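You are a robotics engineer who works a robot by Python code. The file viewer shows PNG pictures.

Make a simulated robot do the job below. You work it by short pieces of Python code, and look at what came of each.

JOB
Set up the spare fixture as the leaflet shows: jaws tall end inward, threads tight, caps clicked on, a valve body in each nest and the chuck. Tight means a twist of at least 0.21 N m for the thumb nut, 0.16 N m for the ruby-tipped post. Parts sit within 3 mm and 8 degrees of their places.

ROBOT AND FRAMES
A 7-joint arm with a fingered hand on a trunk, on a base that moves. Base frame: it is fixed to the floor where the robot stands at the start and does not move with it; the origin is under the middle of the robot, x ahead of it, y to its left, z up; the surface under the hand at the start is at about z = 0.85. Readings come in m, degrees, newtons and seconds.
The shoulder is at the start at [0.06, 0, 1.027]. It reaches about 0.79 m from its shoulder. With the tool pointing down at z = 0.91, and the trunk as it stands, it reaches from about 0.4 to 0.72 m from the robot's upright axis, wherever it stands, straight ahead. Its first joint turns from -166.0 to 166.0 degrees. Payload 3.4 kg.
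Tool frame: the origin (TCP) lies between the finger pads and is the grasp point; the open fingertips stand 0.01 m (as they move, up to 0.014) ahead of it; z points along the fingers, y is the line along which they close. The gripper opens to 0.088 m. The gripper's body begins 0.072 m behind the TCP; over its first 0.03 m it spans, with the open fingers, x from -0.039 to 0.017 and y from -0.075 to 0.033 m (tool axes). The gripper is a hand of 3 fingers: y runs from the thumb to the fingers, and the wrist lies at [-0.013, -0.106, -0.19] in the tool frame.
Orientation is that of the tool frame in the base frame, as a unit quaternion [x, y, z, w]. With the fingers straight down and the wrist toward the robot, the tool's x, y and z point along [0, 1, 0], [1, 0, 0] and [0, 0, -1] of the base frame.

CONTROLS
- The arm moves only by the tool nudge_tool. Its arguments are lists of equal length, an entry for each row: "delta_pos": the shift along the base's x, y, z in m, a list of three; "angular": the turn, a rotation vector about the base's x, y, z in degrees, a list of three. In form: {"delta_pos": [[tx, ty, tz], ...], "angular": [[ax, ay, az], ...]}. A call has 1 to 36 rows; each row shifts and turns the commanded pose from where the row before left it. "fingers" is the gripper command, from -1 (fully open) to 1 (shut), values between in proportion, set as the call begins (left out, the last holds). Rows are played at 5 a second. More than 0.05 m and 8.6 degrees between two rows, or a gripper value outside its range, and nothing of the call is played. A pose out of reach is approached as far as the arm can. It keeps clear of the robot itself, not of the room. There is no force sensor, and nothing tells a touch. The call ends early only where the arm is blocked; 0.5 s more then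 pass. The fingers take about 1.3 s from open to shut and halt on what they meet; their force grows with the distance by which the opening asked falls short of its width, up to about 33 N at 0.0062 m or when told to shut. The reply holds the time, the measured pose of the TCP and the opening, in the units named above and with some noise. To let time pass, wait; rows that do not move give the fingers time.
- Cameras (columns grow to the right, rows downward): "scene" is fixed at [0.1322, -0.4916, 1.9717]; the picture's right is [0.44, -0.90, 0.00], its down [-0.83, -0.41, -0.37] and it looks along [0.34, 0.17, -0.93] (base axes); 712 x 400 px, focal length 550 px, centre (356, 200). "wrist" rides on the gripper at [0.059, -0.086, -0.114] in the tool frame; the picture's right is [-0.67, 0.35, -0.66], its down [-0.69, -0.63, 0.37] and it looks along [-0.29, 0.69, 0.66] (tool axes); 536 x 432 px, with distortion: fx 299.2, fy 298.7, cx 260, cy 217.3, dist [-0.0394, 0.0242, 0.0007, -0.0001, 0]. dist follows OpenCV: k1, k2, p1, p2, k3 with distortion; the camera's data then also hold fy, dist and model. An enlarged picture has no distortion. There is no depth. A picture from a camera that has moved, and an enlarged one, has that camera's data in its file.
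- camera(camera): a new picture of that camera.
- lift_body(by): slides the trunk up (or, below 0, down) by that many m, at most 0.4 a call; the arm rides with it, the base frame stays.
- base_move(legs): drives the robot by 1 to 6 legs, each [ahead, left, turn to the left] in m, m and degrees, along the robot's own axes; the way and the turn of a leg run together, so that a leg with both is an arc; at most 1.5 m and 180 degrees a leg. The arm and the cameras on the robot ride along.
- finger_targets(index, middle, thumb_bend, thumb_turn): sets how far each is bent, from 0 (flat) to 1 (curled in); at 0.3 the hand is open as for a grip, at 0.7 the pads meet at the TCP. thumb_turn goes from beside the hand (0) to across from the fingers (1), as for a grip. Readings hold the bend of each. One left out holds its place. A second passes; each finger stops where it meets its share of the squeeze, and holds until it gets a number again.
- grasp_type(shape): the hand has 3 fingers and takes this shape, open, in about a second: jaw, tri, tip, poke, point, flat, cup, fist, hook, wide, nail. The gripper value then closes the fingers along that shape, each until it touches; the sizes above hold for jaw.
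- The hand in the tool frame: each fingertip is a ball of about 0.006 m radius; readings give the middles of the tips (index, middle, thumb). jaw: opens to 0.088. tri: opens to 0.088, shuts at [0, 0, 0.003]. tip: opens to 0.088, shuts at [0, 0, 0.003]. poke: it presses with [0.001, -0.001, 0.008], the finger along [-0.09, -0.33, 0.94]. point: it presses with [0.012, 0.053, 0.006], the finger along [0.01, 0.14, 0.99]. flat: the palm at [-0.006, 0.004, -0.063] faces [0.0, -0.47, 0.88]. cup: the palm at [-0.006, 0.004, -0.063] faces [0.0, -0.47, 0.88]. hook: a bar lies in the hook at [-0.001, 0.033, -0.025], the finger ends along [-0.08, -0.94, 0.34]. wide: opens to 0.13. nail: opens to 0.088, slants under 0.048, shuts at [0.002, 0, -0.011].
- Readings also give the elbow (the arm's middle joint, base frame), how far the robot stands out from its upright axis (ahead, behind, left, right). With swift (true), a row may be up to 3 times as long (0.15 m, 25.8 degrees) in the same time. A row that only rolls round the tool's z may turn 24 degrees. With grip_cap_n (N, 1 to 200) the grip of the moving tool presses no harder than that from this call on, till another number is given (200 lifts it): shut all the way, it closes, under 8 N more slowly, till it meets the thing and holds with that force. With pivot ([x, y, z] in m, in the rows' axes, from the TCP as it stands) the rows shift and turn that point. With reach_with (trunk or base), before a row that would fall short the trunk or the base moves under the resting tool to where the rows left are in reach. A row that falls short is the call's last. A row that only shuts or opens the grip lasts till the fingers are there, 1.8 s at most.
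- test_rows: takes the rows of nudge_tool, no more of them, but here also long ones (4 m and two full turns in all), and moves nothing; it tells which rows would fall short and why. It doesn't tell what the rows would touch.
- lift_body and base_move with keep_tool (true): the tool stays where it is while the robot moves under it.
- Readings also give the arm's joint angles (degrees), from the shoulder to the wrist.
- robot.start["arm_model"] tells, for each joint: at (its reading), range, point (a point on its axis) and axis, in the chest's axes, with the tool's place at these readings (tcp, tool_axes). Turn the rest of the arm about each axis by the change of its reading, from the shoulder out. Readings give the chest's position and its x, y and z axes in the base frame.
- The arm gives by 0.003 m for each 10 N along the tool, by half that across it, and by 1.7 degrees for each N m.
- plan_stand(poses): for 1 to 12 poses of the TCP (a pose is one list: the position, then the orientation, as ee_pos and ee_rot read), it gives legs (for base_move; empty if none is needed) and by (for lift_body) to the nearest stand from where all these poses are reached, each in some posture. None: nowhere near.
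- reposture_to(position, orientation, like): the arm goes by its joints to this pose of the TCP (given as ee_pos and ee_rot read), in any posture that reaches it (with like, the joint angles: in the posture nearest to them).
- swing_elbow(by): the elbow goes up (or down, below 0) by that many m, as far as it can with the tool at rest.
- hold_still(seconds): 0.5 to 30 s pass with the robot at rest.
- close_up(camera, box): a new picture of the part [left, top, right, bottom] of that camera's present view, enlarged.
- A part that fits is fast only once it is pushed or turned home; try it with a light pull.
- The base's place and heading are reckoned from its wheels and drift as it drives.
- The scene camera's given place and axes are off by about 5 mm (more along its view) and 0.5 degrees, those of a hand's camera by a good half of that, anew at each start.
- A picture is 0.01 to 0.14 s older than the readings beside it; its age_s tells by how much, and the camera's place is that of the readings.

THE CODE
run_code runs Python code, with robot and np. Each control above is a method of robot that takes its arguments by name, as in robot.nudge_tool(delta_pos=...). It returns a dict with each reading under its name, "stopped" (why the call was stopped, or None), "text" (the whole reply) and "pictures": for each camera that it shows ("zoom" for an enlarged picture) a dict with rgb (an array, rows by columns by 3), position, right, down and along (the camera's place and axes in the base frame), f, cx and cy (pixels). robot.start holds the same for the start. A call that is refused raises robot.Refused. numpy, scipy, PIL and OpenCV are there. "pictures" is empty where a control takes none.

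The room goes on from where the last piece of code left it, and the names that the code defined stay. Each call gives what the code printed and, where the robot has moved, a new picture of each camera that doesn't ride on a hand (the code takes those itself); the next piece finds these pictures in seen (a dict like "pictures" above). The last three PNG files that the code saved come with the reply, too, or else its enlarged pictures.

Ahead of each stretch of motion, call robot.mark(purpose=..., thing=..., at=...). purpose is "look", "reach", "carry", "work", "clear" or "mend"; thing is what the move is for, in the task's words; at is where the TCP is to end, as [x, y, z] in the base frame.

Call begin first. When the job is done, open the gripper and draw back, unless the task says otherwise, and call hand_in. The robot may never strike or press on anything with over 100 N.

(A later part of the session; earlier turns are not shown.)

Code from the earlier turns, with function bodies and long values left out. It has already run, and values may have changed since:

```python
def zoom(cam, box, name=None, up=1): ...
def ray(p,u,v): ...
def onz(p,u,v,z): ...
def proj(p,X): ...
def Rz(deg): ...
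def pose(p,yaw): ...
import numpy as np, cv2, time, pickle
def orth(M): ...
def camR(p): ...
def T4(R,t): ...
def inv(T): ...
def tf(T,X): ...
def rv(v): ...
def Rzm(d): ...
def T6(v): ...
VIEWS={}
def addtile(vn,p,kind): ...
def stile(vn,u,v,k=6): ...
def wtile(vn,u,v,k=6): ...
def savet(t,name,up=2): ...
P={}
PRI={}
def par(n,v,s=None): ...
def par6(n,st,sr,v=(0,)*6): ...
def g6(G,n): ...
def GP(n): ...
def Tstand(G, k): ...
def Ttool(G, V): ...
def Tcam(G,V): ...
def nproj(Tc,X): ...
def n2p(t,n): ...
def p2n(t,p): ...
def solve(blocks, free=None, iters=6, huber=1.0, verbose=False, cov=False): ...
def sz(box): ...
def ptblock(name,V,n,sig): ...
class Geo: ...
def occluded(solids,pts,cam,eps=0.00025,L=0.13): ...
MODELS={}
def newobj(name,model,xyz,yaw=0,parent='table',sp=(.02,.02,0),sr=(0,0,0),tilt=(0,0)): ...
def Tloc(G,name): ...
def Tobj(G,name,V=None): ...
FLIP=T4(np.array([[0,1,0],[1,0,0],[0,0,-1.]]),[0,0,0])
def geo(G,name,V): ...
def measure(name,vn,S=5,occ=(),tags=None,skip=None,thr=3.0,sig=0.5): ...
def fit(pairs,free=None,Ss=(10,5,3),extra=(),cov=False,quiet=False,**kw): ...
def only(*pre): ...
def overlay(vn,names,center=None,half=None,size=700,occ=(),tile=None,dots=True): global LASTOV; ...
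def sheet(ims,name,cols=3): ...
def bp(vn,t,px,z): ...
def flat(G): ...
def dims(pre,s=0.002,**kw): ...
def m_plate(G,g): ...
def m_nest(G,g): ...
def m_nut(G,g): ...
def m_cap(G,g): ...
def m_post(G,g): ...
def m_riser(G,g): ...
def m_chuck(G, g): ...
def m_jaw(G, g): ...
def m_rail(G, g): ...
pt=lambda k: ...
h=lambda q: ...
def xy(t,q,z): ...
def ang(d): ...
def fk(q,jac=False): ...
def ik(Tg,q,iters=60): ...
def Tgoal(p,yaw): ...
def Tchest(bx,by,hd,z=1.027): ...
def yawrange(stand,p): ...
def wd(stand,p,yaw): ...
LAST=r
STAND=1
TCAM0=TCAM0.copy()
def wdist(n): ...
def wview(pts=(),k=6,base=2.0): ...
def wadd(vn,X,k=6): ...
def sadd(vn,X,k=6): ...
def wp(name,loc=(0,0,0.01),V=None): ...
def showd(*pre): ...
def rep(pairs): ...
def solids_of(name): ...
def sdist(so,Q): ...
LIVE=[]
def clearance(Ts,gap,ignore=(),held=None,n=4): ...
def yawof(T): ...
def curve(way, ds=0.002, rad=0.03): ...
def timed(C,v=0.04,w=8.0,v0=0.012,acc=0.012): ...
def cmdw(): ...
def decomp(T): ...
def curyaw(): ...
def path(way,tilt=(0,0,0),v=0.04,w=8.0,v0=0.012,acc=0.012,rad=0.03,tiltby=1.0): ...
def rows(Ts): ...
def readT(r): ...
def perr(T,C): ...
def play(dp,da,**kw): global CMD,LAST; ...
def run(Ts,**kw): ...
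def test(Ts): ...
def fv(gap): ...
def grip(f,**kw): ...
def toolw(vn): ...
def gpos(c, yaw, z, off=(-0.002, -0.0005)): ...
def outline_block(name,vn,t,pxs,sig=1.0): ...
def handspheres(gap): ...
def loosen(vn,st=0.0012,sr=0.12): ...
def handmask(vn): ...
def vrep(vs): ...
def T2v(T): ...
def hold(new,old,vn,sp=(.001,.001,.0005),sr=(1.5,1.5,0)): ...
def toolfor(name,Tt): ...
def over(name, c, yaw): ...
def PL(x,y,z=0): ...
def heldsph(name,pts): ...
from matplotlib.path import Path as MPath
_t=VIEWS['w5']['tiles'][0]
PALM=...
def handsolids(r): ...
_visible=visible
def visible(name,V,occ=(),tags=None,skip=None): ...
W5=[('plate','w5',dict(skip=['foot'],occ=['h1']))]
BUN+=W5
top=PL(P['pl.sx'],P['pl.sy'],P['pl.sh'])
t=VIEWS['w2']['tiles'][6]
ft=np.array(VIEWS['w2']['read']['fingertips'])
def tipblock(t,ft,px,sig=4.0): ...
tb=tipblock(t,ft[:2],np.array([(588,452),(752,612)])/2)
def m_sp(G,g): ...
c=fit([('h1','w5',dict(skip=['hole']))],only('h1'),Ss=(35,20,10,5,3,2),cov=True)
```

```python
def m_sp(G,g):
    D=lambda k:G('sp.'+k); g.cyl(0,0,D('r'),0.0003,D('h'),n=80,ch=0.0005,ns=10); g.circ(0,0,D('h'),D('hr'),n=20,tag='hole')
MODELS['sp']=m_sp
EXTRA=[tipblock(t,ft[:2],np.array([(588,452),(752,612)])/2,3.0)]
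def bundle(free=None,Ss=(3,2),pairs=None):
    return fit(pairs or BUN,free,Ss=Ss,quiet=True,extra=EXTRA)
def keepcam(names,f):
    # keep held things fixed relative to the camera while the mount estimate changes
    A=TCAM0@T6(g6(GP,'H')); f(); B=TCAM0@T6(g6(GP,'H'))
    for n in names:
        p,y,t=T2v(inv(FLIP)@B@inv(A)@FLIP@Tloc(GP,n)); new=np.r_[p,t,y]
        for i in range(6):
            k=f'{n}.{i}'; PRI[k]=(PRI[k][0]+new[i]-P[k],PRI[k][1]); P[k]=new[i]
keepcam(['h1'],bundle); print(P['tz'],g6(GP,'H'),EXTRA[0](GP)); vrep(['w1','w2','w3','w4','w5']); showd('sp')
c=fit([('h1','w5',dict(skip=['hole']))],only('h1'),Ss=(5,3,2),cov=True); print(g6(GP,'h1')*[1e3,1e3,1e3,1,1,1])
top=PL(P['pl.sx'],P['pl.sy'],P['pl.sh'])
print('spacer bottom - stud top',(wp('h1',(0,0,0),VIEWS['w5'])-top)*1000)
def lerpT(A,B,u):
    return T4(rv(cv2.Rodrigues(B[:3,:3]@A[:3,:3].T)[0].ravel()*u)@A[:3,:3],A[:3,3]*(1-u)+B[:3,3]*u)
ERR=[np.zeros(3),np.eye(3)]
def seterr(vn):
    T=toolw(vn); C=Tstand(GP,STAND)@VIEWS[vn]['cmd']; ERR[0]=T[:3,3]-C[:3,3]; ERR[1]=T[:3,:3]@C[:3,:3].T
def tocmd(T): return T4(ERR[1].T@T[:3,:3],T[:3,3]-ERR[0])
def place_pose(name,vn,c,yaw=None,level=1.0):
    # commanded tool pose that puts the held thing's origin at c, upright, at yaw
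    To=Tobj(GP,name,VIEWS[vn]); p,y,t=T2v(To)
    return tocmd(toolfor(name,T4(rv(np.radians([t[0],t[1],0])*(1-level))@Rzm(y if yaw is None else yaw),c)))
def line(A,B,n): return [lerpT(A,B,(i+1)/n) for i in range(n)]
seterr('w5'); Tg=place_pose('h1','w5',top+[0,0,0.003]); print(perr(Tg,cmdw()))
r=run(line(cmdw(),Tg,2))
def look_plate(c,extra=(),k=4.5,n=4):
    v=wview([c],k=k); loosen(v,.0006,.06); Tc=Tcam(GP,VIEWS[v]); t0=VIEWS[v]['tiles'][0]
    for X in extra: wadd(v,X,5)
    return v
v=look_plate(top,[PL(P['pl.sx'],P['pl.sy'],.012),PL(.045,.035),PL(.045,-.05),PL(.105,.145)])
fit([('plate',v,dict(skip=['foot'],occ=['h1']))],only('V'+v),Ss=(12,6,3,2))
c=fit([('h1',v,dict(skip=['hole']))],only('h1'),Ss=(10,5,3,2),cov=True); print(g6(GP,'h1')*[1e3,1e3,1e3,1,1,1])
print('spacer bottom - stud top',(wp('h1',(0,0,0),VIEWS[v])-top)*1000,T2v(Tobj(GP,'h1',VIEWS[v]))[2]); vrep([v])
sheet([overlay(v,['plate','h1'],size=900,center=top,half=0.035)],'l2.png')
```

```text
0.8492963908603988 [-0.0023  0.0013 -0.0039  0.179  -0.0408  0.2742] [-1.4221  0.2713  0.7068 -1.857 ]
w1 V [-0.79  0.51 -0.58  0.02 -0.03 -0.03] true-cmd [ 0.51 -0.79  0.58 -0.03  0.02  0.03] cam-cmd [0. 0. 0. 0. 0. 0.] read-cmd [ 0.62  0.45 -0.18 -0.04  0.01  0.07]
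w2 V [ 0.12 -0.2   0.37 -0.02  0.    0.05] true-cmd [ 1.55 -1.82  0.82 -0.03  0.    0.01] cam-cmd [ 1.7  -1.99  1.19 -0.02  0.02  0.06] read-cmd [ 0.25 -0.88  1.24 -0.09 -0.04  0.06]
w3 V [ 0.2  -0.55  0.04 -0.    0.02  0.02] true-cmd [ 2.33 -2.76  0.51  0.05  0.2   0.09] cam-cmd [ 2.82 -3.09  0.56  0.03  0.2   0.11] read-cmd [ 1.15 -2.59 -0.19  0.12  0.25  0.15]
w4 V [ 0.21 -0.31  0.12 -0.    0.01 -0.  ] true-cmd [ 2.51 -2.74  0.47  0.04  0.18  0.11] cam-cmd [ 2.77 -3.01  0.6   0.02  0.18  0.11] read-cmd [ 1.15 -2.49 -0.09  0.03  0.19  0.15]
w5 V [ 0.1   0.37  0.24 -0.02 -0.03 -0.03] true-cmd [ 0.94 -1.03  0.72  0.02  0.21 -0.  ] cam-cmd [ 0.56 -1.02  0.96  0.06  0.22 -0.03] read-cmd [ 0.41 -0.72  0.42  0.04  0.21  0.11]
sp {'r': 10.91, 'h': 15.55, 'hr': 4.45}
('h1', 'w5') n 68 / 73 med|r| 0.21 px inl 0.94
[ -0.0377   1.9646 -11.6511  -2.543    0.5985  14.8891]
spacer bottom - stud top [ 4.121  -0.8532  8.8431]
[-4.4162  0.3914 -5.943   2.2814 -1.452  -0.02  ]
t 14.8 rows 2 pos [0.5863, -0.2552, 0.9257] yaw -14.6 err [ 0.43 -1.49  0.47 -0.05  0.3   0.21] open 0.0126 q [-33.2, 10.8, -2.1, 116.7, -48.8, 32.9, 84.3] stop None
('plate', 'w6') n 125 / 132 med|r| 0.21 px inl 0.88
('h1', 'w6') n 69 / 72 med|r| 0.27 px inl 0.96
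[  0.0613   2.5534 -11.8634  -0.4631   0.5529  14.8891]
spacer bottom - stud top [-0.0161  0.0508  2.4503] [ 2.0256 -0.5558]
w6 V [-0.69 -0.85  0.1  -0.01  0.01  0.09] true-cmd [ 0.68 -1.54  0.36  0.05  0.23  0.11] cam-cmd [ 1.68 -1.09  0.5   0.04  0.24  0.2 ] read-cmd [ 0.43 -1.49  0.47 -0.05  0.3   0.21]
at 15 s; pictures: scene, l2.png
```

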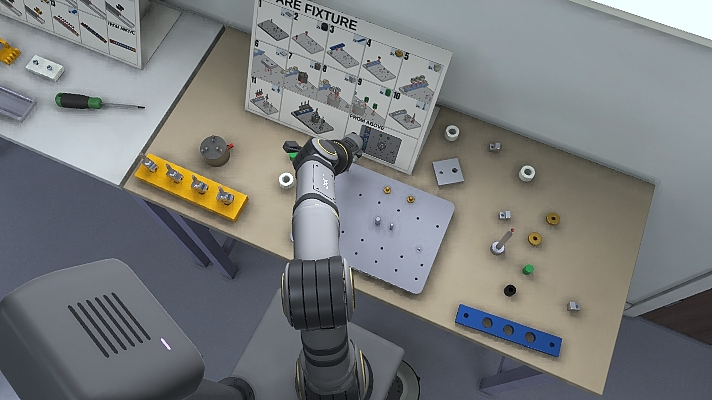

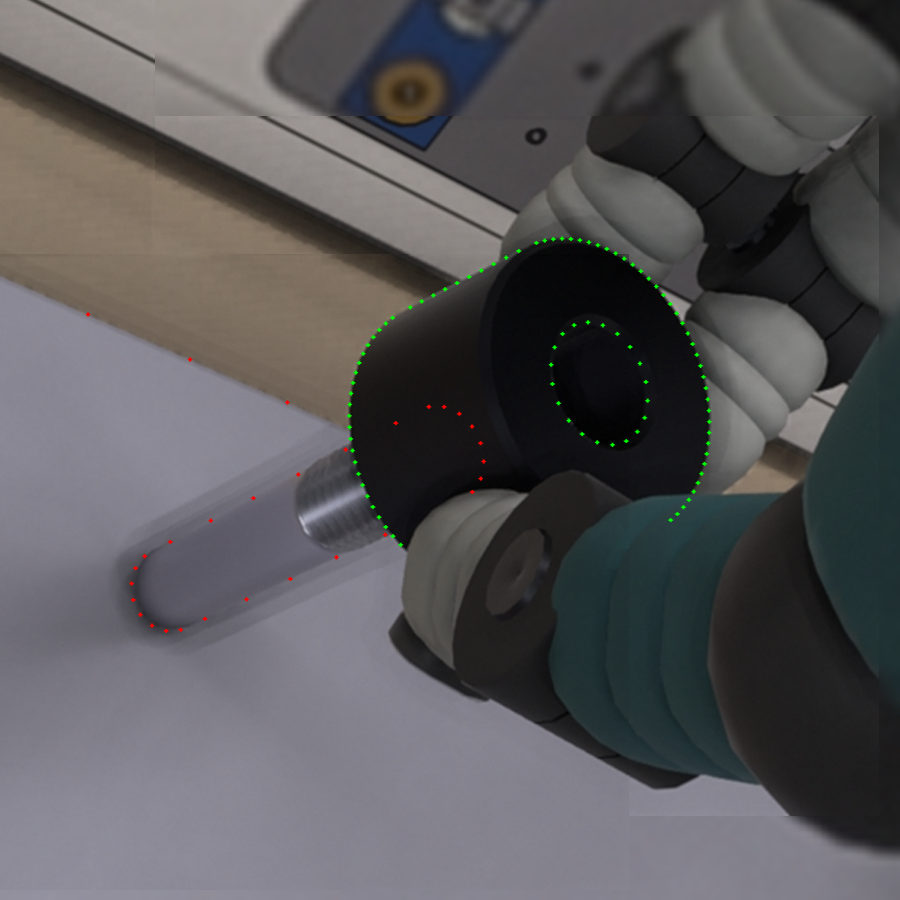

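```python
seterr('w6')
def down(name,vn,c0,zs,yaw=None,level=1.0):
    return [place_pose(name,vn,np.r_[c0[:2],z],yaw,level) for z in zs]
zt=top[2]; zp=PL(0,0)[2]
Ts=down('h1','w6',top,[zt,zt-.003,zt-.007,zt-.013,zt-.021,zt-.029,zt-.036,zp+.0035,zp+.0005],level=0.8)
r=run(Ts)
v=look_plate(PL(P['pl.sx'],P['pl.sy'],.015),[PL(.045,.035),PL(.045,-.05),PL(.105,.145)])
fit([('plate',v,dict(skip=['foot'],occ=['h1']))],only('V'+v),Ss=(12,6,3,2))
c=fit([('h1',v,dict(skip=['hole'],occ=['plate']))],only('h1'),Ss=(10,5,3,2),cov=True); print(g6(GP,'h1')*[1e3,1e3,1e3,1,1,1])
print('spacer bottom - stud foot',(wp('h1',(0,0,0),VIEWS[v])-PL(P['pl.sx'],P['pl.sy']))*1000,T2v(Tobj(GP,'h1',VIEWS[v]))[2]); vrep([v])
sheet([overlay(v,['plate','h1'],size=900,center=PL(P['pl.sx'],P['pl.sy'],.02),half=0.035)],'l2.png')
```

```text
t 16.9 rows 9 pos [0.5878, -0.2554, 0.8798] yaw -14.6 err [ 1.78 -1.96  0.74 -0.06 -0.09  0.21] open 0.0126 q [-36.1, 17.5, -4.6, 117.9, -58.5, 29.3, 95.8] stop None
('plate', 'w7') n 116 / 127 med|r| 0.24 px inl 0.89
('h1', 'w7') n 58 / 63 med|r| 0.20 px inl 0.88
[ -0.0917   2.5879 -11.8351  -0.8168   0.86    14.8891]
spacer bottom - stud foot [ 0.7769 -0.2551  0.6518] [ 0.1618 -0.0881]
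w7 V [0.18 1.08 0.56 0.   0.02 0.07] true-cmd [ 1.52 -1.87  0.48  0.07 -0.13  0.07] cam-cmd [ 0.42 -1.77  1.02  0.05 -0.13  0.14] read-cmd [ 1.78 -1.96  0.74 -0.06 -0.09  0.21]
at 17 s; pictures: scene, l2.png
```

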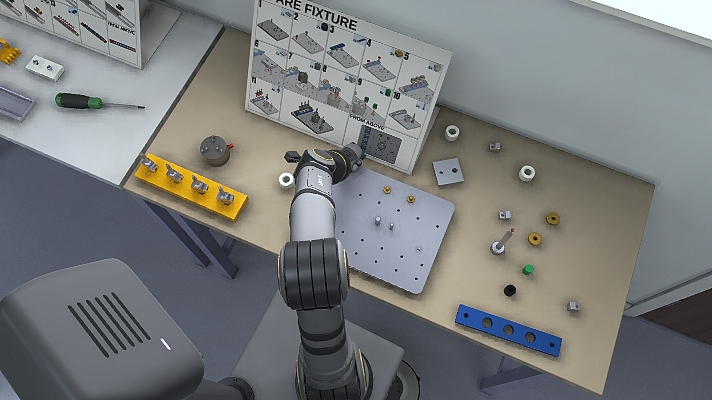

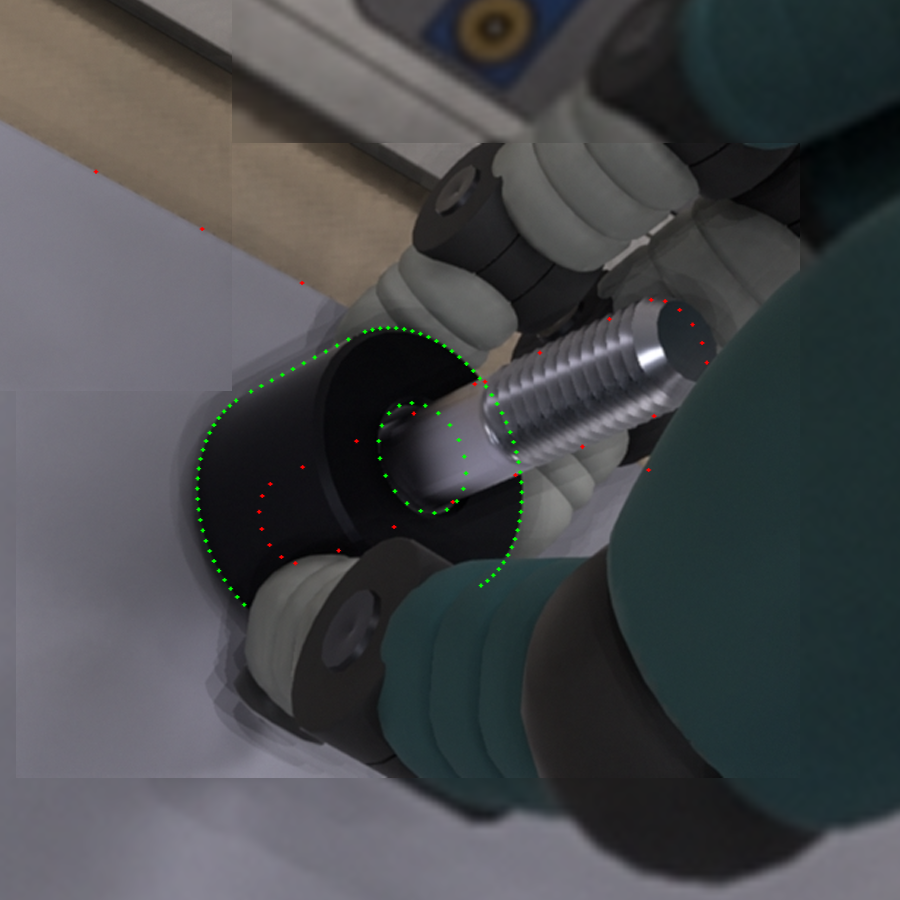

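```python
BUN+=[('plate','w6',dict(skip=['foot'],occ=['h1'])),('plate','w7',dict(skip=['foot'],occ=['h1']))]
newobj('spF','sp',[P['pl.sx'],P['pl.sy'],P['pl.h']],parent='plate',sp=(.0005,.0005,0)); LIVE.append('spF')
p0=cmdw()[:3,3]
robot.mark(purpose='clear',thing='first black spacer',at=list(map(float,p0+[0,0,0.06])))
r=grip(fv(0.036))
g=gpos(wp('sp2'),-50,0.8608)
robot.mark(purpose='reach',thing='second black spacer',at=list(map(float,g)))
Ts=path([(np.r_[p0[:2],0.955],-15),([0.48,-0.52,0.96],-45),(g+[0,0,0.075],-50),(g+[0,0,0.026],-50)],v=0.04,v0=0.009,acc=0.009,rad=0.04)
print(clearance(Ts,0.036)); test(Ts)
r=run(Ts)
def look(main,others=(),k=5,ko=4.5):
    v=wview([main],k=k); loosen(v,.0008,.07)
    for X in others: wadd(v,X,ko)
    return v
v=look(wp('sp2'),[wp('cap2'),wp('post'),wp('jaw3'),wp('nut1')])
savet(VIEWS[v]['tiles'][0],'l1.png')
sheet([overlay(v,[k],size=400) for k in ['sp2','cap2','post','jaw3','nut1']],'l2.png')
```

```text
t 18.3 rows 1 pos [0.588, -0.2555, 0.8798] yaw -14.6 err [ 1.98 -2.06  0.74 -0.06 -0.09  0.21] open 0.0358 q [-36.1, 17.5, -4.6, 117.8, -58.5, 29.2, 95.8] stop None
tips [[0.0047, 0.0237, 0.0037], [-0.0087, 0.0242, 0.0023], [-0.0008, -0.0237, 0.0019]] bend [0.54, 0.54, 0.55, 1.0]
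[('spF', (6.1, 0, 0)), ('plate', (10.3, 0, 24)), ('sp2', (16.0, 17, 24)), ('cap2', (24.5, 17, 0))]
18 rows: every row is in reach
fingertips at the last pose, as now bent (base frame): [[0.52, -0.689, 0.884], [0.509, -0.699, 0.884], [0.485, -0.656, 0.885]]
t 22.5 rows 18 pos [0.4994, -0.6743, 0.8877] yaw -49.7 err [-0.04 -1.53  0.57  0.42 -0.04  0.16] open 0.0358 q [-7.4, 8.5, -44.2, 131.0, -22.3, 7.7, 36.5] stop None
at 23 s; pictures: scene, l1.png, l2.png
```

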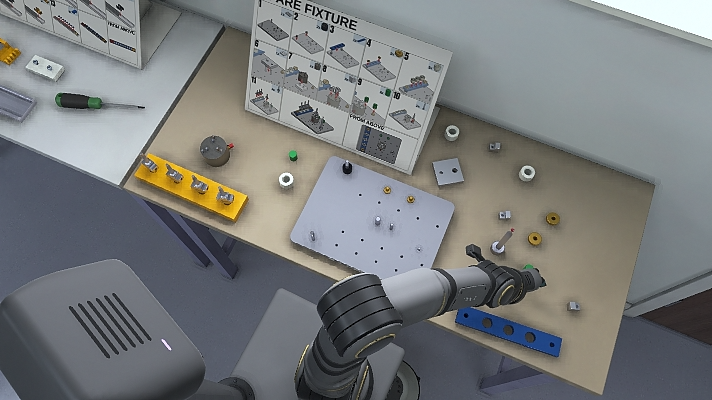

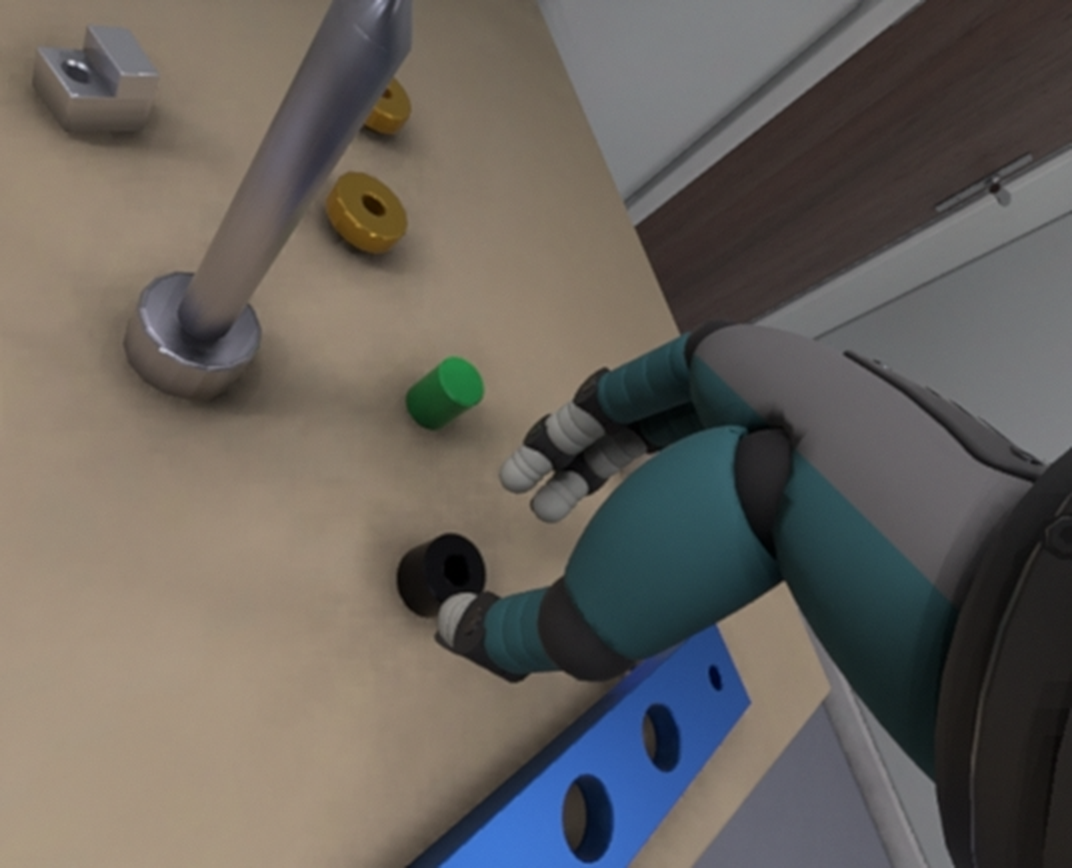

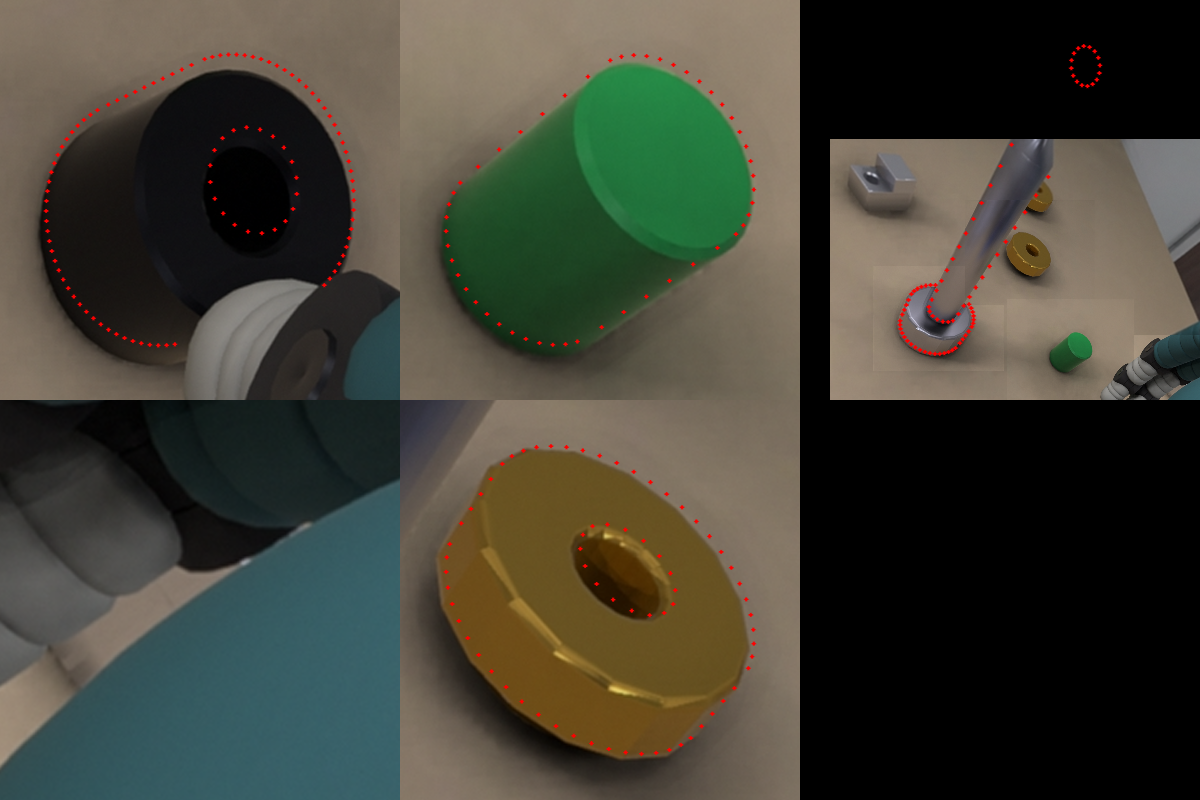

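```python
v='w8'
for X in (wp('jaw2'),wp('rail',(0,0,.012)),wp('rail',(-.07,0,.012)),wp('post',(0,0,.07))): wadd(v,X,4)
NH=dict(skip=['hole'])
W8=[('sp2',v,NH),('cap2',v),('post',v),('nut1',v),('jaw2',v),('rail',v)]
fit(W8,only('V'+v),Ss=(20,10,5,3),quiet=True)
BUN+=W8
for vn in VIEWS:
    if vn[0]=='w': loosen(vn,0.0007,0.05)
t0=time.time(); bundle(); print(time.time()-t0); rep(W8)
print(P['tz'],g6(GP,'H'),g6(GP,'S'),g6(GP,'B1'),EXTRA[0](GP)); vrep(['w%d'%i for i in range(1,9)]); showd('sp','pl','ra','nu','ca','po','ja')
seterr(v)
def pick_pose(name,yaw,h,off=(-0.002,-0.001),loc=(0,0,0)):
    return tocmd(Tgoal(gpos(wp(name,loc),yaw,P['tz']+h,off),yaw))
Tg=pick_pose('sp2',-50,0.0118); print(perr(Tg,cmdw()))
def glide(Tg,zs,nxy=1):
    # rows to Tg: the sideways and turning part is done in the first nxy rows; zs are heights above Tg
    A=cmdw(); out=[]
    for i,dz in enumerate(zs):
        T=lerpT(A,Tg,min(1,(i+1)/nxy)); T[2,3]=Tg[2,3]+dz; out.append(T)
    return out
r=run(glide(Tg,[.019,.009,.003,0],2))
r=grip(1,grip_cap_n=12)
v=look(wp('sp2'),[wp('cap2'),wp('post'),wp('rail',(-.03,0,.012))])
newobj('sp2c','sp',[*wp('sp2')[:2],0])
W9=[('cap2',v),('post',v),('rail',v)]
fit(W9,only('V'+v),Ss=(15,8,4,2),quiet=True); fit([('sp2c',v,NH)],only('sp2c'),Ss=(20,10,4,2)); vrep([v]); print((wp('sp2c')-wp('sp2'))*1000)
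hold('h2','sp2c',v,sp=(.003,.003,.0005),sr=(2,2,0))
sheet([overlay(v,['sp2c'],size=600)],'l2.png')
```

```text
20.68550157546997
[('sp2', 'w8', 78, 0.21), ('cap2', 'w8', 47, 0.35), ('post', 'w8', 67, 0.41), ('nut1', 'w8', 70, 0.51), ('jaw2', 'w8', 91, 0.25), ('rail', 'w8', 108, 0.2)]
0.849424801085949 [-0.0025  0.0006 -0.0036  0.0925 -0.0449  0.3429] [-0.0015 -0.0001 -0.0053  0.008   0.3926 -0.0593] [ 0.0025  0.0007 -0.0003 -0.0025  0.0158 -0.2083] [-0.8147  1.4369  1.3825 -0.7237]
w1 V [-0.66  0.62 -0.75  0.04 -0.01 -0.05] true-cmd [ 0.62 -0.66  0.75 -0.01  0.04  0.05] cam-cmd [0. 0. 0. 0. 0. 0.] read-cmd [ 0.62  0.45 -0.18 -0.04  0.01  0.07]
w2 V [ 0.19 -0.6   0.32 -0.   -0.01  0.03] true-cmd [ 1.19 -1.61  0.87 -0.03  0.02  0.03] cam-cmd [ 1.7  -1.99  1.19 -0.02  0.02  0.06] read-cmd [ 0.25 -0.88  1.24 -0.09 -0.04  0.06]
w3 V [ 0.21 -1.07 -0.04  0.    0.01  0.01] true-cmd [ 1.83 -2.62  0.6   0.04  0.2   0.1 ] cam-cmd [ 2.82 -3.09  0.56  0.03  0.2   0.11] read-cmd [ 1.15 -2.59 -0.19  0.12  0.25  0.15]
w4 V [ 0.21 -0.85  0.04  0.    0.01 -0.  ] true-cmd [ 1.99 -2.6   0.56  0.03  0.18  0.11] cam-cmd [ 2.77 -3.01  0.6   0.02  0.18  0.11] read-cmd [ 1.15 -2.49 -0.09  0.03  0.19  0.15]
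w5 V [ 0.3   0.47  0.02 -0.01 -0.05 -0.06] true-cmd [ 1.08 -0.85  0.94  0.01  0.22  0.03] cam-cmd [ 0.56 -1.02  0.96  0.06  0.22 -0.03] read-cmd [ 0.41 -0.72  0.42  0.04  0.21  0.11]
w6 V [-0.46 -0.79 -0.13 -0.01  0.01  0.05] true-cmd [ 0.79 -1.35  0.6   0.04  0.24  0.14] cam-cmd [ 1.68 -1.09  0.5   0.04  0.24  0.2 ] read-cmd [ 0.43 -1.49  0.47 -0.05  0.3   0.21]
w7 V [0.4  1.12 0.33 0.   0.   0.03] true-cmd [ 1.61 -1.68  0.71  0.05 -0.13  0.11] cam-cmd [ 0.42 -1.77  1.02  0.05 -0.13  0.14] read-cmd [ 1.78 -1.96  0.74 -0.06 -0.09  0.21]
w8 V [ 0.23  1.03  0.7  -0.01  0.04 -0.01] true-cmd [ 0.23 -2.38 -0.07  0.41 -0.13  0.05] cam-cmd [-0.6  -1.75  0.62  0.39 -0.1   0.05] read-cmd [-0.04 -1.53  0.57  0.42 -0.04  0.16]
sp {'r': 10.92, 'h': 15.55, 'hr': 4.49}
pl {'h': 17.56, 'a': 109.76, 'b': 149.88, 'x1': 45.22, 'x2': -47.85, 'x3': -79.92, 'y0': 50.14, 'dy': 45.05, 'hr': 3.05, 'sx': 88.01, 'sy': 100.21, 'sr': 3.7, 'sh': 44.58, 'pby': -9.93, 'psy': -40.97, 'px': 0.08, 'pbr': 5.44, 'psr': 3.41, 'ph': 27.96, 'qx': -19.74, 'qy': -112.02, 'qr': 3.01, 'qh': 8.67, 'nx': 78.08, 'ny1': 0.16, 'ny2': -54.87, 'nr': 3.8, 'nh': 16.25, 'nb': 4.5}
ra {'a': 104.91, 'b': 18.85, 'h': 11.65, 'sx': 88.21, 'sr': 5.1, 'nx': 44.11, 'nr': 10.88}
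nu {'r': 13.7, 'h': 13.93, 'z0': 5.09, 'sr': 10.0, 'hr': 4.95}
ca {'r': 8.87, 'h': 21.41}
po {'r': 13.75, 'h': 17.56, 'sr': 5.97, 'sh': 105.04, 'H': 127.55, 'br': 3.3}
ja {'a': 10.52, 'b': 7.31, 'h1': 12.55, 'h2': 20.47, 'xs': -0.19, 'hx': 4.88, 'hr': 3.46}
[  0.0714   2.8914 -25.6078  -0.3886   0.1666  -0.0349]
t 23.7 rows 4 pos [0.5007, -0.6716, 0.8621] yaw -49.8 err [ 1.19 -1.72  0.58  0.04 -0.12  0.09] open 0.0358 q [-9.0, 14.1, -45.3, 132.3, -22.6, 2.1, 39.9] stop None
t 25.2 rows 1 pos [0.5007, -0.6716, 0.8622] yaw -49.7 err [ 1.19 -1.72  0.68  0.04 -0.12  0.19] open 0.0156 q [-9.0, 14.1, -45.3, 132.3, -22.6, 2.1, 39.9] stop None
tips [[0.0047, 0.009, 0.0029], [-0.0085, 0.0127, 0.0027], [0.0007, -0.0145, 0.0021]] bend [0.68, 0.63, 0.61, 1.0]
('sp2c', 'w9') n 26 / 40 med|r| 0.80 px inl 0.54
w9 V [ 0.56 -0.16  0.81 -0.01  0.01 -0.01] true-cmd [ 0.64 -2.16  0.54  0.13  0.01  0.07] cam-cmd [ 0.33 -2.64  1.35  0.13  0.02  0.06] read-cmd [ 1.19 -1.72  0.68  0.04 -0.12  0.19]
[-1.1186 -2.3126  0.    ]
h2 [ -0.0722  -4.743  -12.4393   0.2822   0.1232  49.9809]
at 25 s; pictures: scene, l2.png
```

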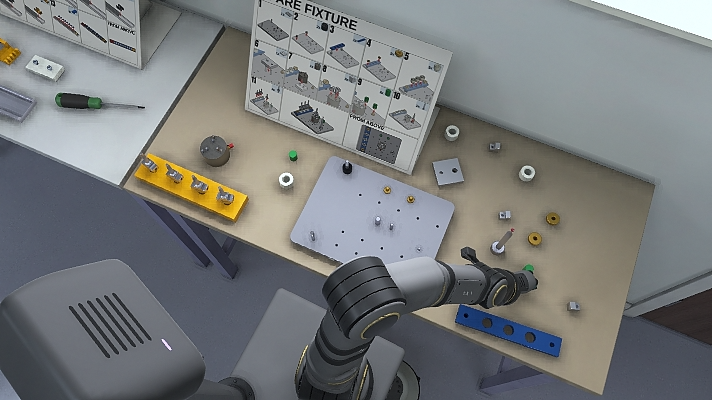

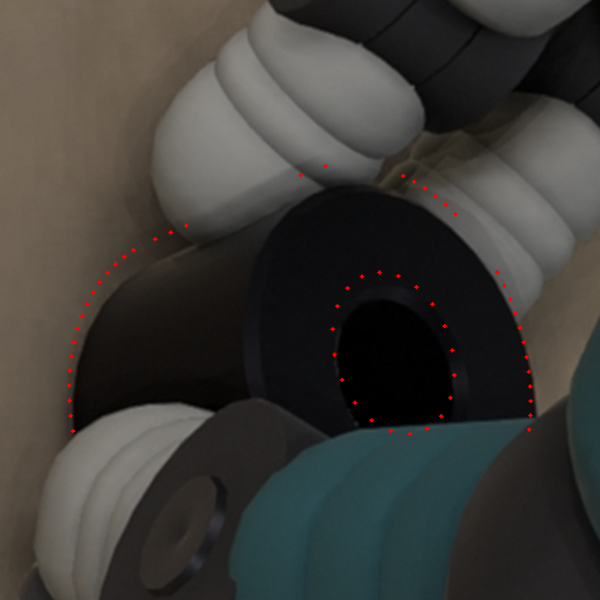

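```python
r=grip(fv(0.0165),grip_cap_n=200)
v=look(wp('sp2'),[wp('cap2'),wp('post'),wp('rail',(-.03,0,.012))])
def tipcentre(ft):
    a,b,c=np.array(ft)[:,:2]; A=2*np.array([a-b,a-c]); x=np.linalg.solve(A,[a@a-b@b,a@a-c@c]); return x,np.linalg.norm(a-x)
x,rr=tipcentre(r['fingertips']); print(x*1000,rr*1000)
fit([('cap2',v),('post',v),('rail',v)],only('V'+v),Ss=(15,8,4,2),quiet=True); vrep([v])
newobj('sp2c','sp',[*tf(toolw(v),[x[0],x[1],0])[:2],0])
fit([('sp2c',v,NH)],only('sp2c'),Ss=(20,10,4,2)); print((wp('sp2c')-wp('sp2'))*1000)
hold('h2','sp2c',v,sp=(.003,.003,.0005),sr=(2,2,0))
sheet([overlay(v,['sp2c'],size=600)],'l2.png')
```

```text
t 26.0 rows 1 pos [0.5007, -0.6716, 0.8623] yaw -49.7 err [ 1.19 -1.72  0.78  0.04 -0.12  0.19] open 0.0164 q [-9.0, 14.1, -45.3, 132.3, -22.6, 2.1, 39.9] stop None
tips [[0.0047, 0.0098, 0.0035], [-0.0094, 0.0141, 0.0033], [-0.0001, -0.0167, 0.0021]] bend [0.67, 0.62, 0.61, 1.0]
[-6.5572 -1.8457] 16.197104993850694
w10 V [ 0.48 -0.2   0.77 -0.02  0.02 -0.02] true-cmd [ 0.66 -2.18  0.57  0.13 -0.    0.08] cam-cmd [ 0.43 -2.64  1.35  0.13  0.02  0.06] read-cmd [ 1.19 -1.72  0.78  0.04 -0.12  0.19]
('sp2c', 'w10') n 51 / 55 med|r| 0.36 px inl 0.88
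[-3.095  -2.2357  0.    ]
h2 [ -1.4316  -6.2024 -12.475    0.2766   0.136   49.973 ]
at 26 s; pictures: scene, l2.png
```

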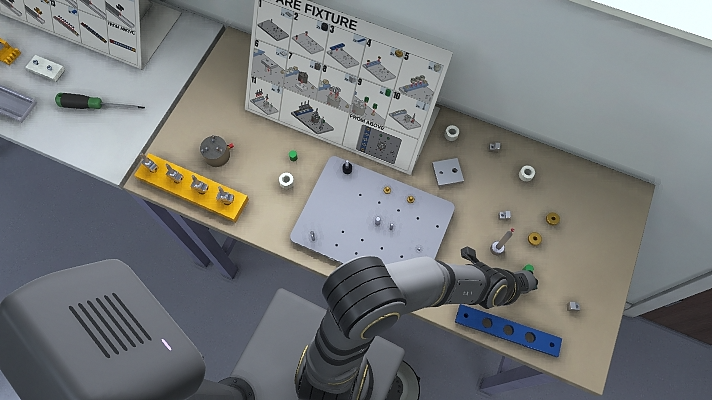

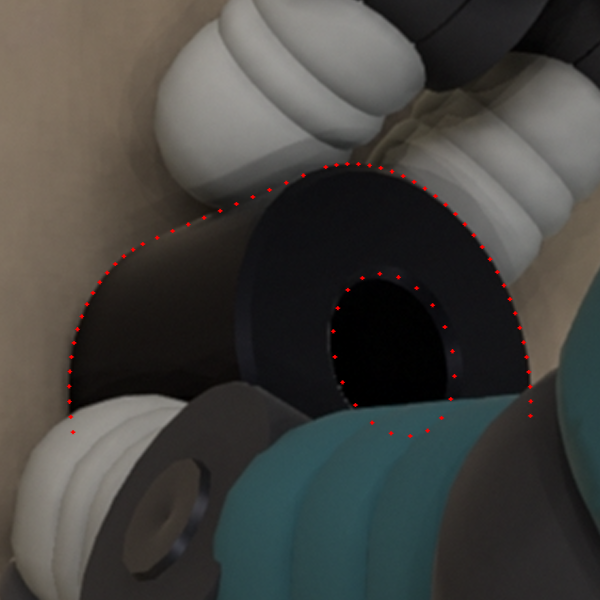

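```python
robot.mark(purpose='mend',thing='second black spacer',at=list(map(float,gpos(wp('sp2c'),-50,0.8615))))
seterr('w10'); Tg=pick_pose('sp2c',-50,0.012,off=(-0.0018,-0.0008))
r=run([cmdw(),Tg],fingers=fv(0.028),grip_cap_n=14)
print(r['fingertips'],r['bend'])
def ftar(i,m,t,**kw):
    global LAST
    r=robot.finger_targets(index=i,middle=m,thumb_bend=t,**kw); LAST=r
    x,rr=tipcentre(r['fingertips']); print('t',r['time_s'],'open',r['opening'],'tips',r['fingertips'],'bend',r['bend'],'centre',np.round(x*1000,2),round(rr*1000,2)); return r
r=ftar(0.635,0.635,0.7); print(r['text'])
v=look(wp('sp2c'),[wp('cap2'),wp('post'),wp('rail',(-.03,0,.012))])
fit([('cap2',v),('post',v),('rail',v)],only('V'+v),Ss=(15,8,4,2),quiet=True); vrep([v])
x,rr=tipcentre(r['fingertips'])
newobj('sp2d','sp',[*tf(toolw(v),[x[0],x[1],0])[:2],0])
fit([('sp2d',v,NH)],only('sp2d'),Ss=(20,10,4,2)); print((wp('sp2d')-wp('sp2c'))*1000)
hold('h2','sp2d',v,sp=(.003,.003,.0005),sr=(2,2,0))
sheet([overlay(v,['sp2d'],size=600)],'l2.png')
```

```text
t 27.1 rows 2 pos [0.4965, -0.6746, 0.8629] yaw -49.7 err [ 0.79 -2.3   1.83 -0.24  0.    0.22] open 0.0288 q [-7.7, 13.6, -44.7, 132.7, -22.9, 1.8, 39.3] stop None
[[0.005, 0.0188, 0.0037], [-0.0083, 0.0204, 0.0033], [0.0003, -0.0201, 0.0021]] [0.58, 0.57, 0.56, 1.0]
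t 28.5 open 0.0102 tips [[0.0059, 0.0138, 0.0036], [-0.0098, 0.015, 0.0037], [-0.0011, -0.0105, 0.0048]] bend [0.62, 0.6, 0.7, 1.0] centre [-2.81  3.15] 13.76
time_s: 28.5
ee_pos: [0.4966, -0.6737, 0.8626]
ee_rot: [0.939, 0.345, -0.001, 0.003]
opening: 0.0102
shape: fingers
bend: [0.62, 0.6, 0.7, 1.0]
fingertips: [[0.0059, 0.0138, 0.0036], [-0.0098, 0.015, 0.0037], [-0.0011, -0.0105, 0.0048]]
joint angles: [-7.3, 13.7, -44.4, 132.6, -22.8, 1.8, 39.2]
elbow: [0.269, -0.4435, 1.2741]
trunk travel left (down, up): [-0.5, 0.09]
robot x, y, heading: [0.1174, -0.4318, 0.2]
stands out: [0.412, 0.255, 0.268, 0.293]
chest position: [0.118, -0.4283, 1.0262]
chest axes: [[1.0, 0.0029, 0.0005], [-0.0029, 1.0, -0.0004], [-0.0005, 0.0004, 1.0]]
w11 V [-0.41 -1.07  0.55  0.05  0.04  0.04] true-cmd [ 0.77 -2.99  0.77 -0.21  0.1   0.08] cam-cmd [ 1.79 -3.54  1.32 -0.27  0.09  0.13] read-cmd [ 0.89 -1.4   1.53 -0.24  0.    0.22]
('sp2d', 'w11') n 44 / 53 med|r| 0.23 px inl 0.89
[ 1.2972 -5.7862  0.    ]
h2 [  3.7252  -4.0303 -12.2302   0.2951   0.1927  49.9972]
at 29 s; pictures: scene, l2.png
```

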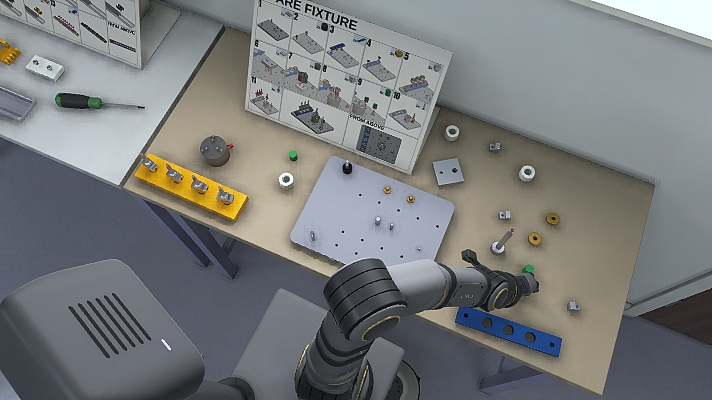

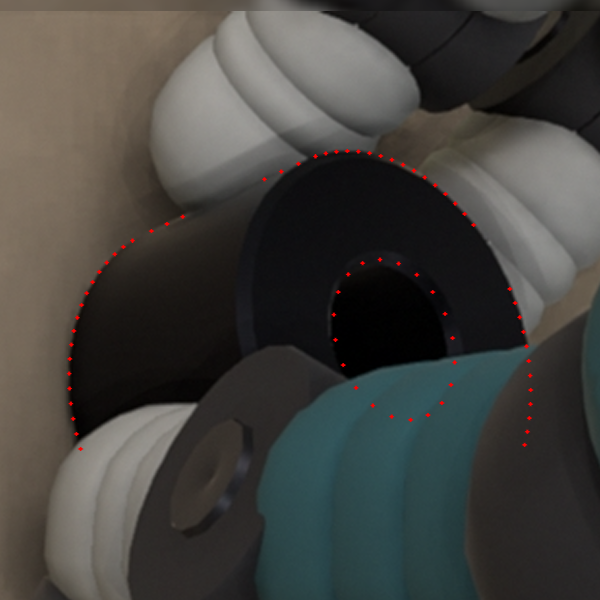

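```python
LIVE.remove('sp2')
BUN+=[('cap2','w11'),('post','w11'),('rail','w11')]
def wdist_(Ts): return round(min(np.linalg.norm(tf(T,[-0.013,-0.106,-0.19])-tf(Tstand(GP,STAND),np.array(LAST['chest position'])+[0.06,0,0])) for T in Ts),3)
top=PL(-P['pl.sx'],P['pl.sy'],P['pl.sh']); g=over('h2',top+[0,0,0.006],-65)-[0.001,-0.0015,0.0006]; p0=cmdw()[:3,3]
robot.mark(purpose='carry',thing='second black spacer',at=list(map(float,g-[0,0,0.05])))
Ts=path([(np.r_[p0[:2],0.92],-50),([0.48,-0.45,0.96],-62),(g+[0,0,0.025],-65),(g,-65)],v=0.04,v0=0.008,acc=0.009,rad=0.05)
print(clearance(Ts[2:],0.02,held=heldsph('h2',[(0,0,.0075,.011)])),wdist_(Ts)); test(Ts)
r=run(Ts); print(r['fingertips'])
v=look(top,[PL(-P['pl.sx'],P['pl.sy'],.012),PL(-.06,.05),PL(-.06,-.02),PL(.045,.03),PL(0,-.025,.01)],k=4.5)
savet(VIEWS[v]['tiles'][0],'l1.png')
def locate(v,held,Ss=(20,10,5,3,2),pl=None,hk={},occ=(),others=()):
    prs=[('plate',v,dict(skip=['foot'],occ=[held]*(held is not None)+list(occ),**(pl or {})))]+[(o,v,dict(occ=[held]*(held is not None)+list(occ))) for o in others]
    fit(prs,only('V'+v),Ss=Ss[1:])
    if held:
        fit([(held,v,hk)],only(held),Ss=Ss); print(held,g6(GP,held)*[1e3,1e3,1e3,1,1,1])
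    vrep([v]); seterr(v); return prs
BUN+=locate(v,'h2',hk=NH)
print('spacer bottom - stud top',(wp('h2',(0,0,0),VIEWS[v])-top)*1000,T2v(Tobj(GP,'h2',VIEWS[v]))[2])
sheet([overlay(v,['plate','h2'],size=900,center=top,half=0.035)],'l2.png')
```

```text
[('plate', (2.7, 14, 47)), ('post', (36.3, 2, 6)), ('table', (43.4, 0, 47)), ('cap2', (45.8, 0, 0))] 0.263
17 rows: every row is in reach
fingertips at the last pose, as now bent (base frame): [[0.426, -0.265, 0.926], [0.412, -0.274, 0.926], [0.409, -0.247, 0.926]]
t 32.5 rows 17 pos [0.4139, -0.2542, 0.9298] yaw -64.5 err [ 0.58 -0.56  0.39  0.27 -0.16  0.33] open 0.0095 q [-49.9, 4.3, 6.0, 123.7, -32.7, 75.4, 135.8] stop None
[[0.006, 0.0129, 0.0039], [-0.0105, 0.017, 0.0036], [-0.0013, -0.0104, 0.0044]]
('plate', 'w12') n 316 / 367 med|r| 0.39 px inl 0.88
('h2', 'w12') n 46 / 52 med|r| 0.18 px inl 0.96
h2 [  3.6233  -4.3294 -12.4033   1.3232  -0.013   49.9972]
w12 V [ 1.35 -0.07  0.38  0.01  0.03 -0.06] true-cmd [ 1.01 -0.94 -0.62  0.2  -0.12  0.24] cam-cmd [-0.18 -1.58 -0.25  0.17 -0.09  0.18] read-cmd [ 0.58 -0.56  0.39  0.27 -0.16  0.33]
spacer bottom - stud top [-0.2588  0.5603  4.5806] [ 0.7505 -1.3173]
at 33 s; pictures: scene, l1.png, l2.png
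```

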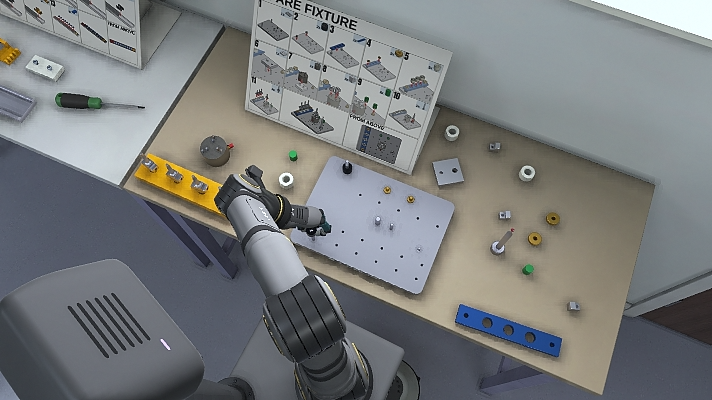

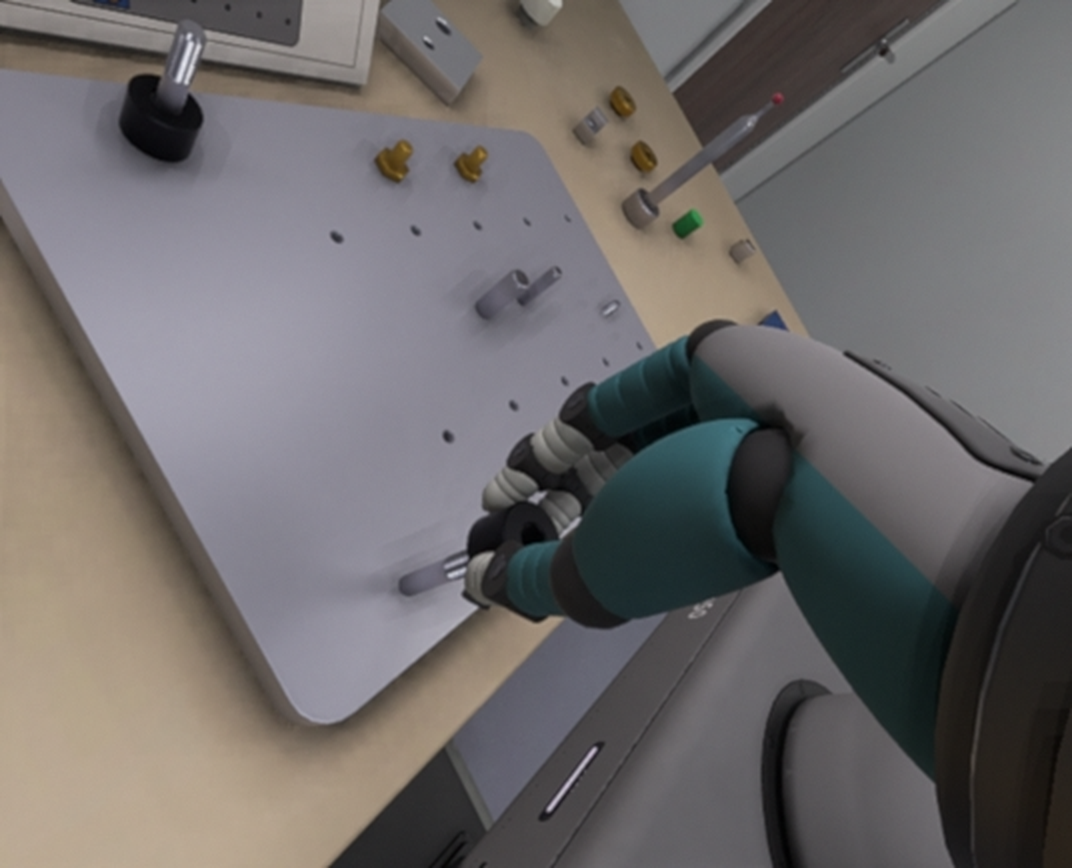

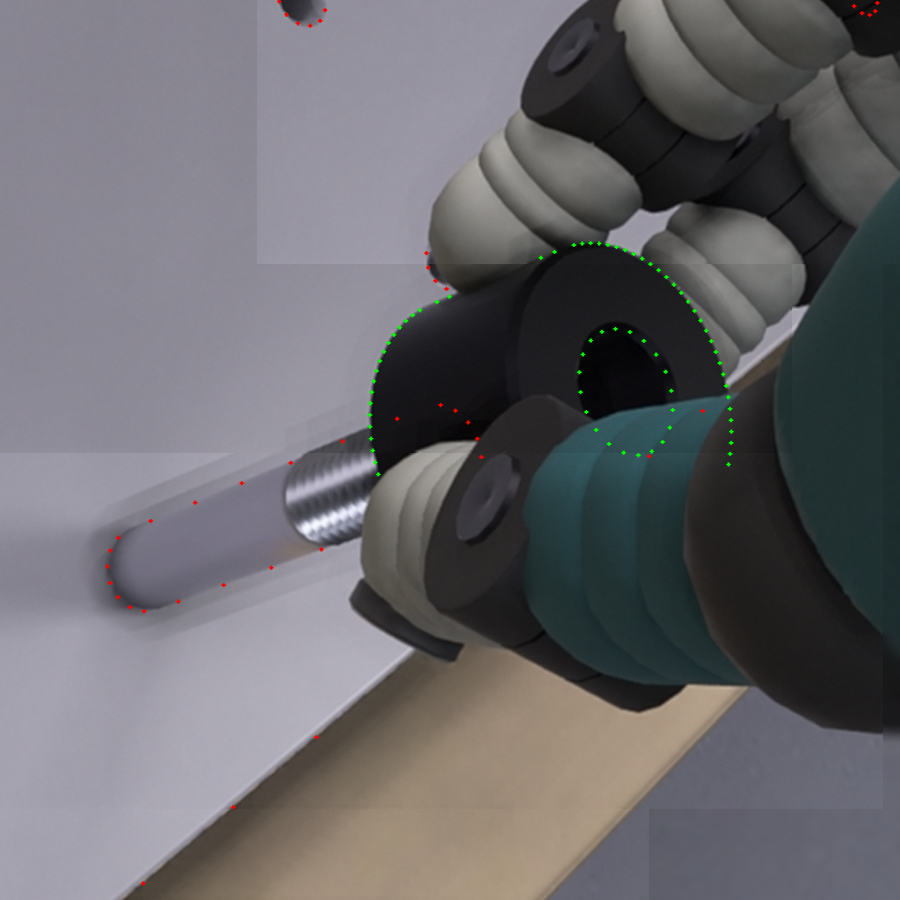

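```python
zt=top[2]; zp=PL(0,0)[2]
Ts=down('h2','w12',top,[zt+.003,zt+.0005,zt-.003,zt-.007,zt-.013,zt-.021,zt-.029,zt-.036,zp+.0035,zp+.0005],level=0.5)
r=run(Ts)
v=look(PL(-P['pl.sx'],P['pl.sy'],.015),[PL(-.06,.05),PL(.045,.03),PL(0,-.025,.01)],k=4.5)
BUN+=locate(v,'h2',hk=dict(skip=['hole'],occ=['plate']))
print('spacer bottom - stud foot',(wp('h2',(0,0,0),VIEWS[v])-PL(-P['pl.sx'],P['pl.sy']))*1000,T2v(Tobj(GP,'h2',VIEWS[v]))[2])
sheet([overlay(v,['plate','h2'],size=900,center=PL(-P['pl.sx'],P['pl.sy'],.02),half=0.035)],'l2.png')
print(g6(GP,'rail'))
```

```text
t 34.9 rows 10 pos [0.4147, -0.255, 0.8811] yaw -64.7 err [ 0.96 -0.89  0.41  0.11  0.    0.1 ] open 0.0094 q [-49.9, 11.4, 5.9, 125.7, -34.6, 68.6, 140.7] stop None
('plate', 'w13') n 259 / 283 med|r| 0.35 px inl 0.87
('h2', 'w13') n 20 / 24 med|r| 0.97 px inl 0.50
h2 [  3.4046  -4.5117 -12.6041  -8.652    1.2087  49.9972]
w13 V [1.23 0.45 0.45 0.   0.05 0.  ] true-cmd [ 0.73 -1.16  0.01  0.13 -0.07  0.22] cam-cmd [-0.57 -1.29  0.47  0.11 -0.03  0.22] read-cmd [ 0.96 -0.89  0.41  0.11  0.    0.1 ]
spacer bottom - stud foot [-0.5538 -0.1204  0.9364] [-2.805   8.9434]
[ 0.4217 -0.6969  0.      0.      0.     97.0638]
at 35 s; pictures: scene, l2.png
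```

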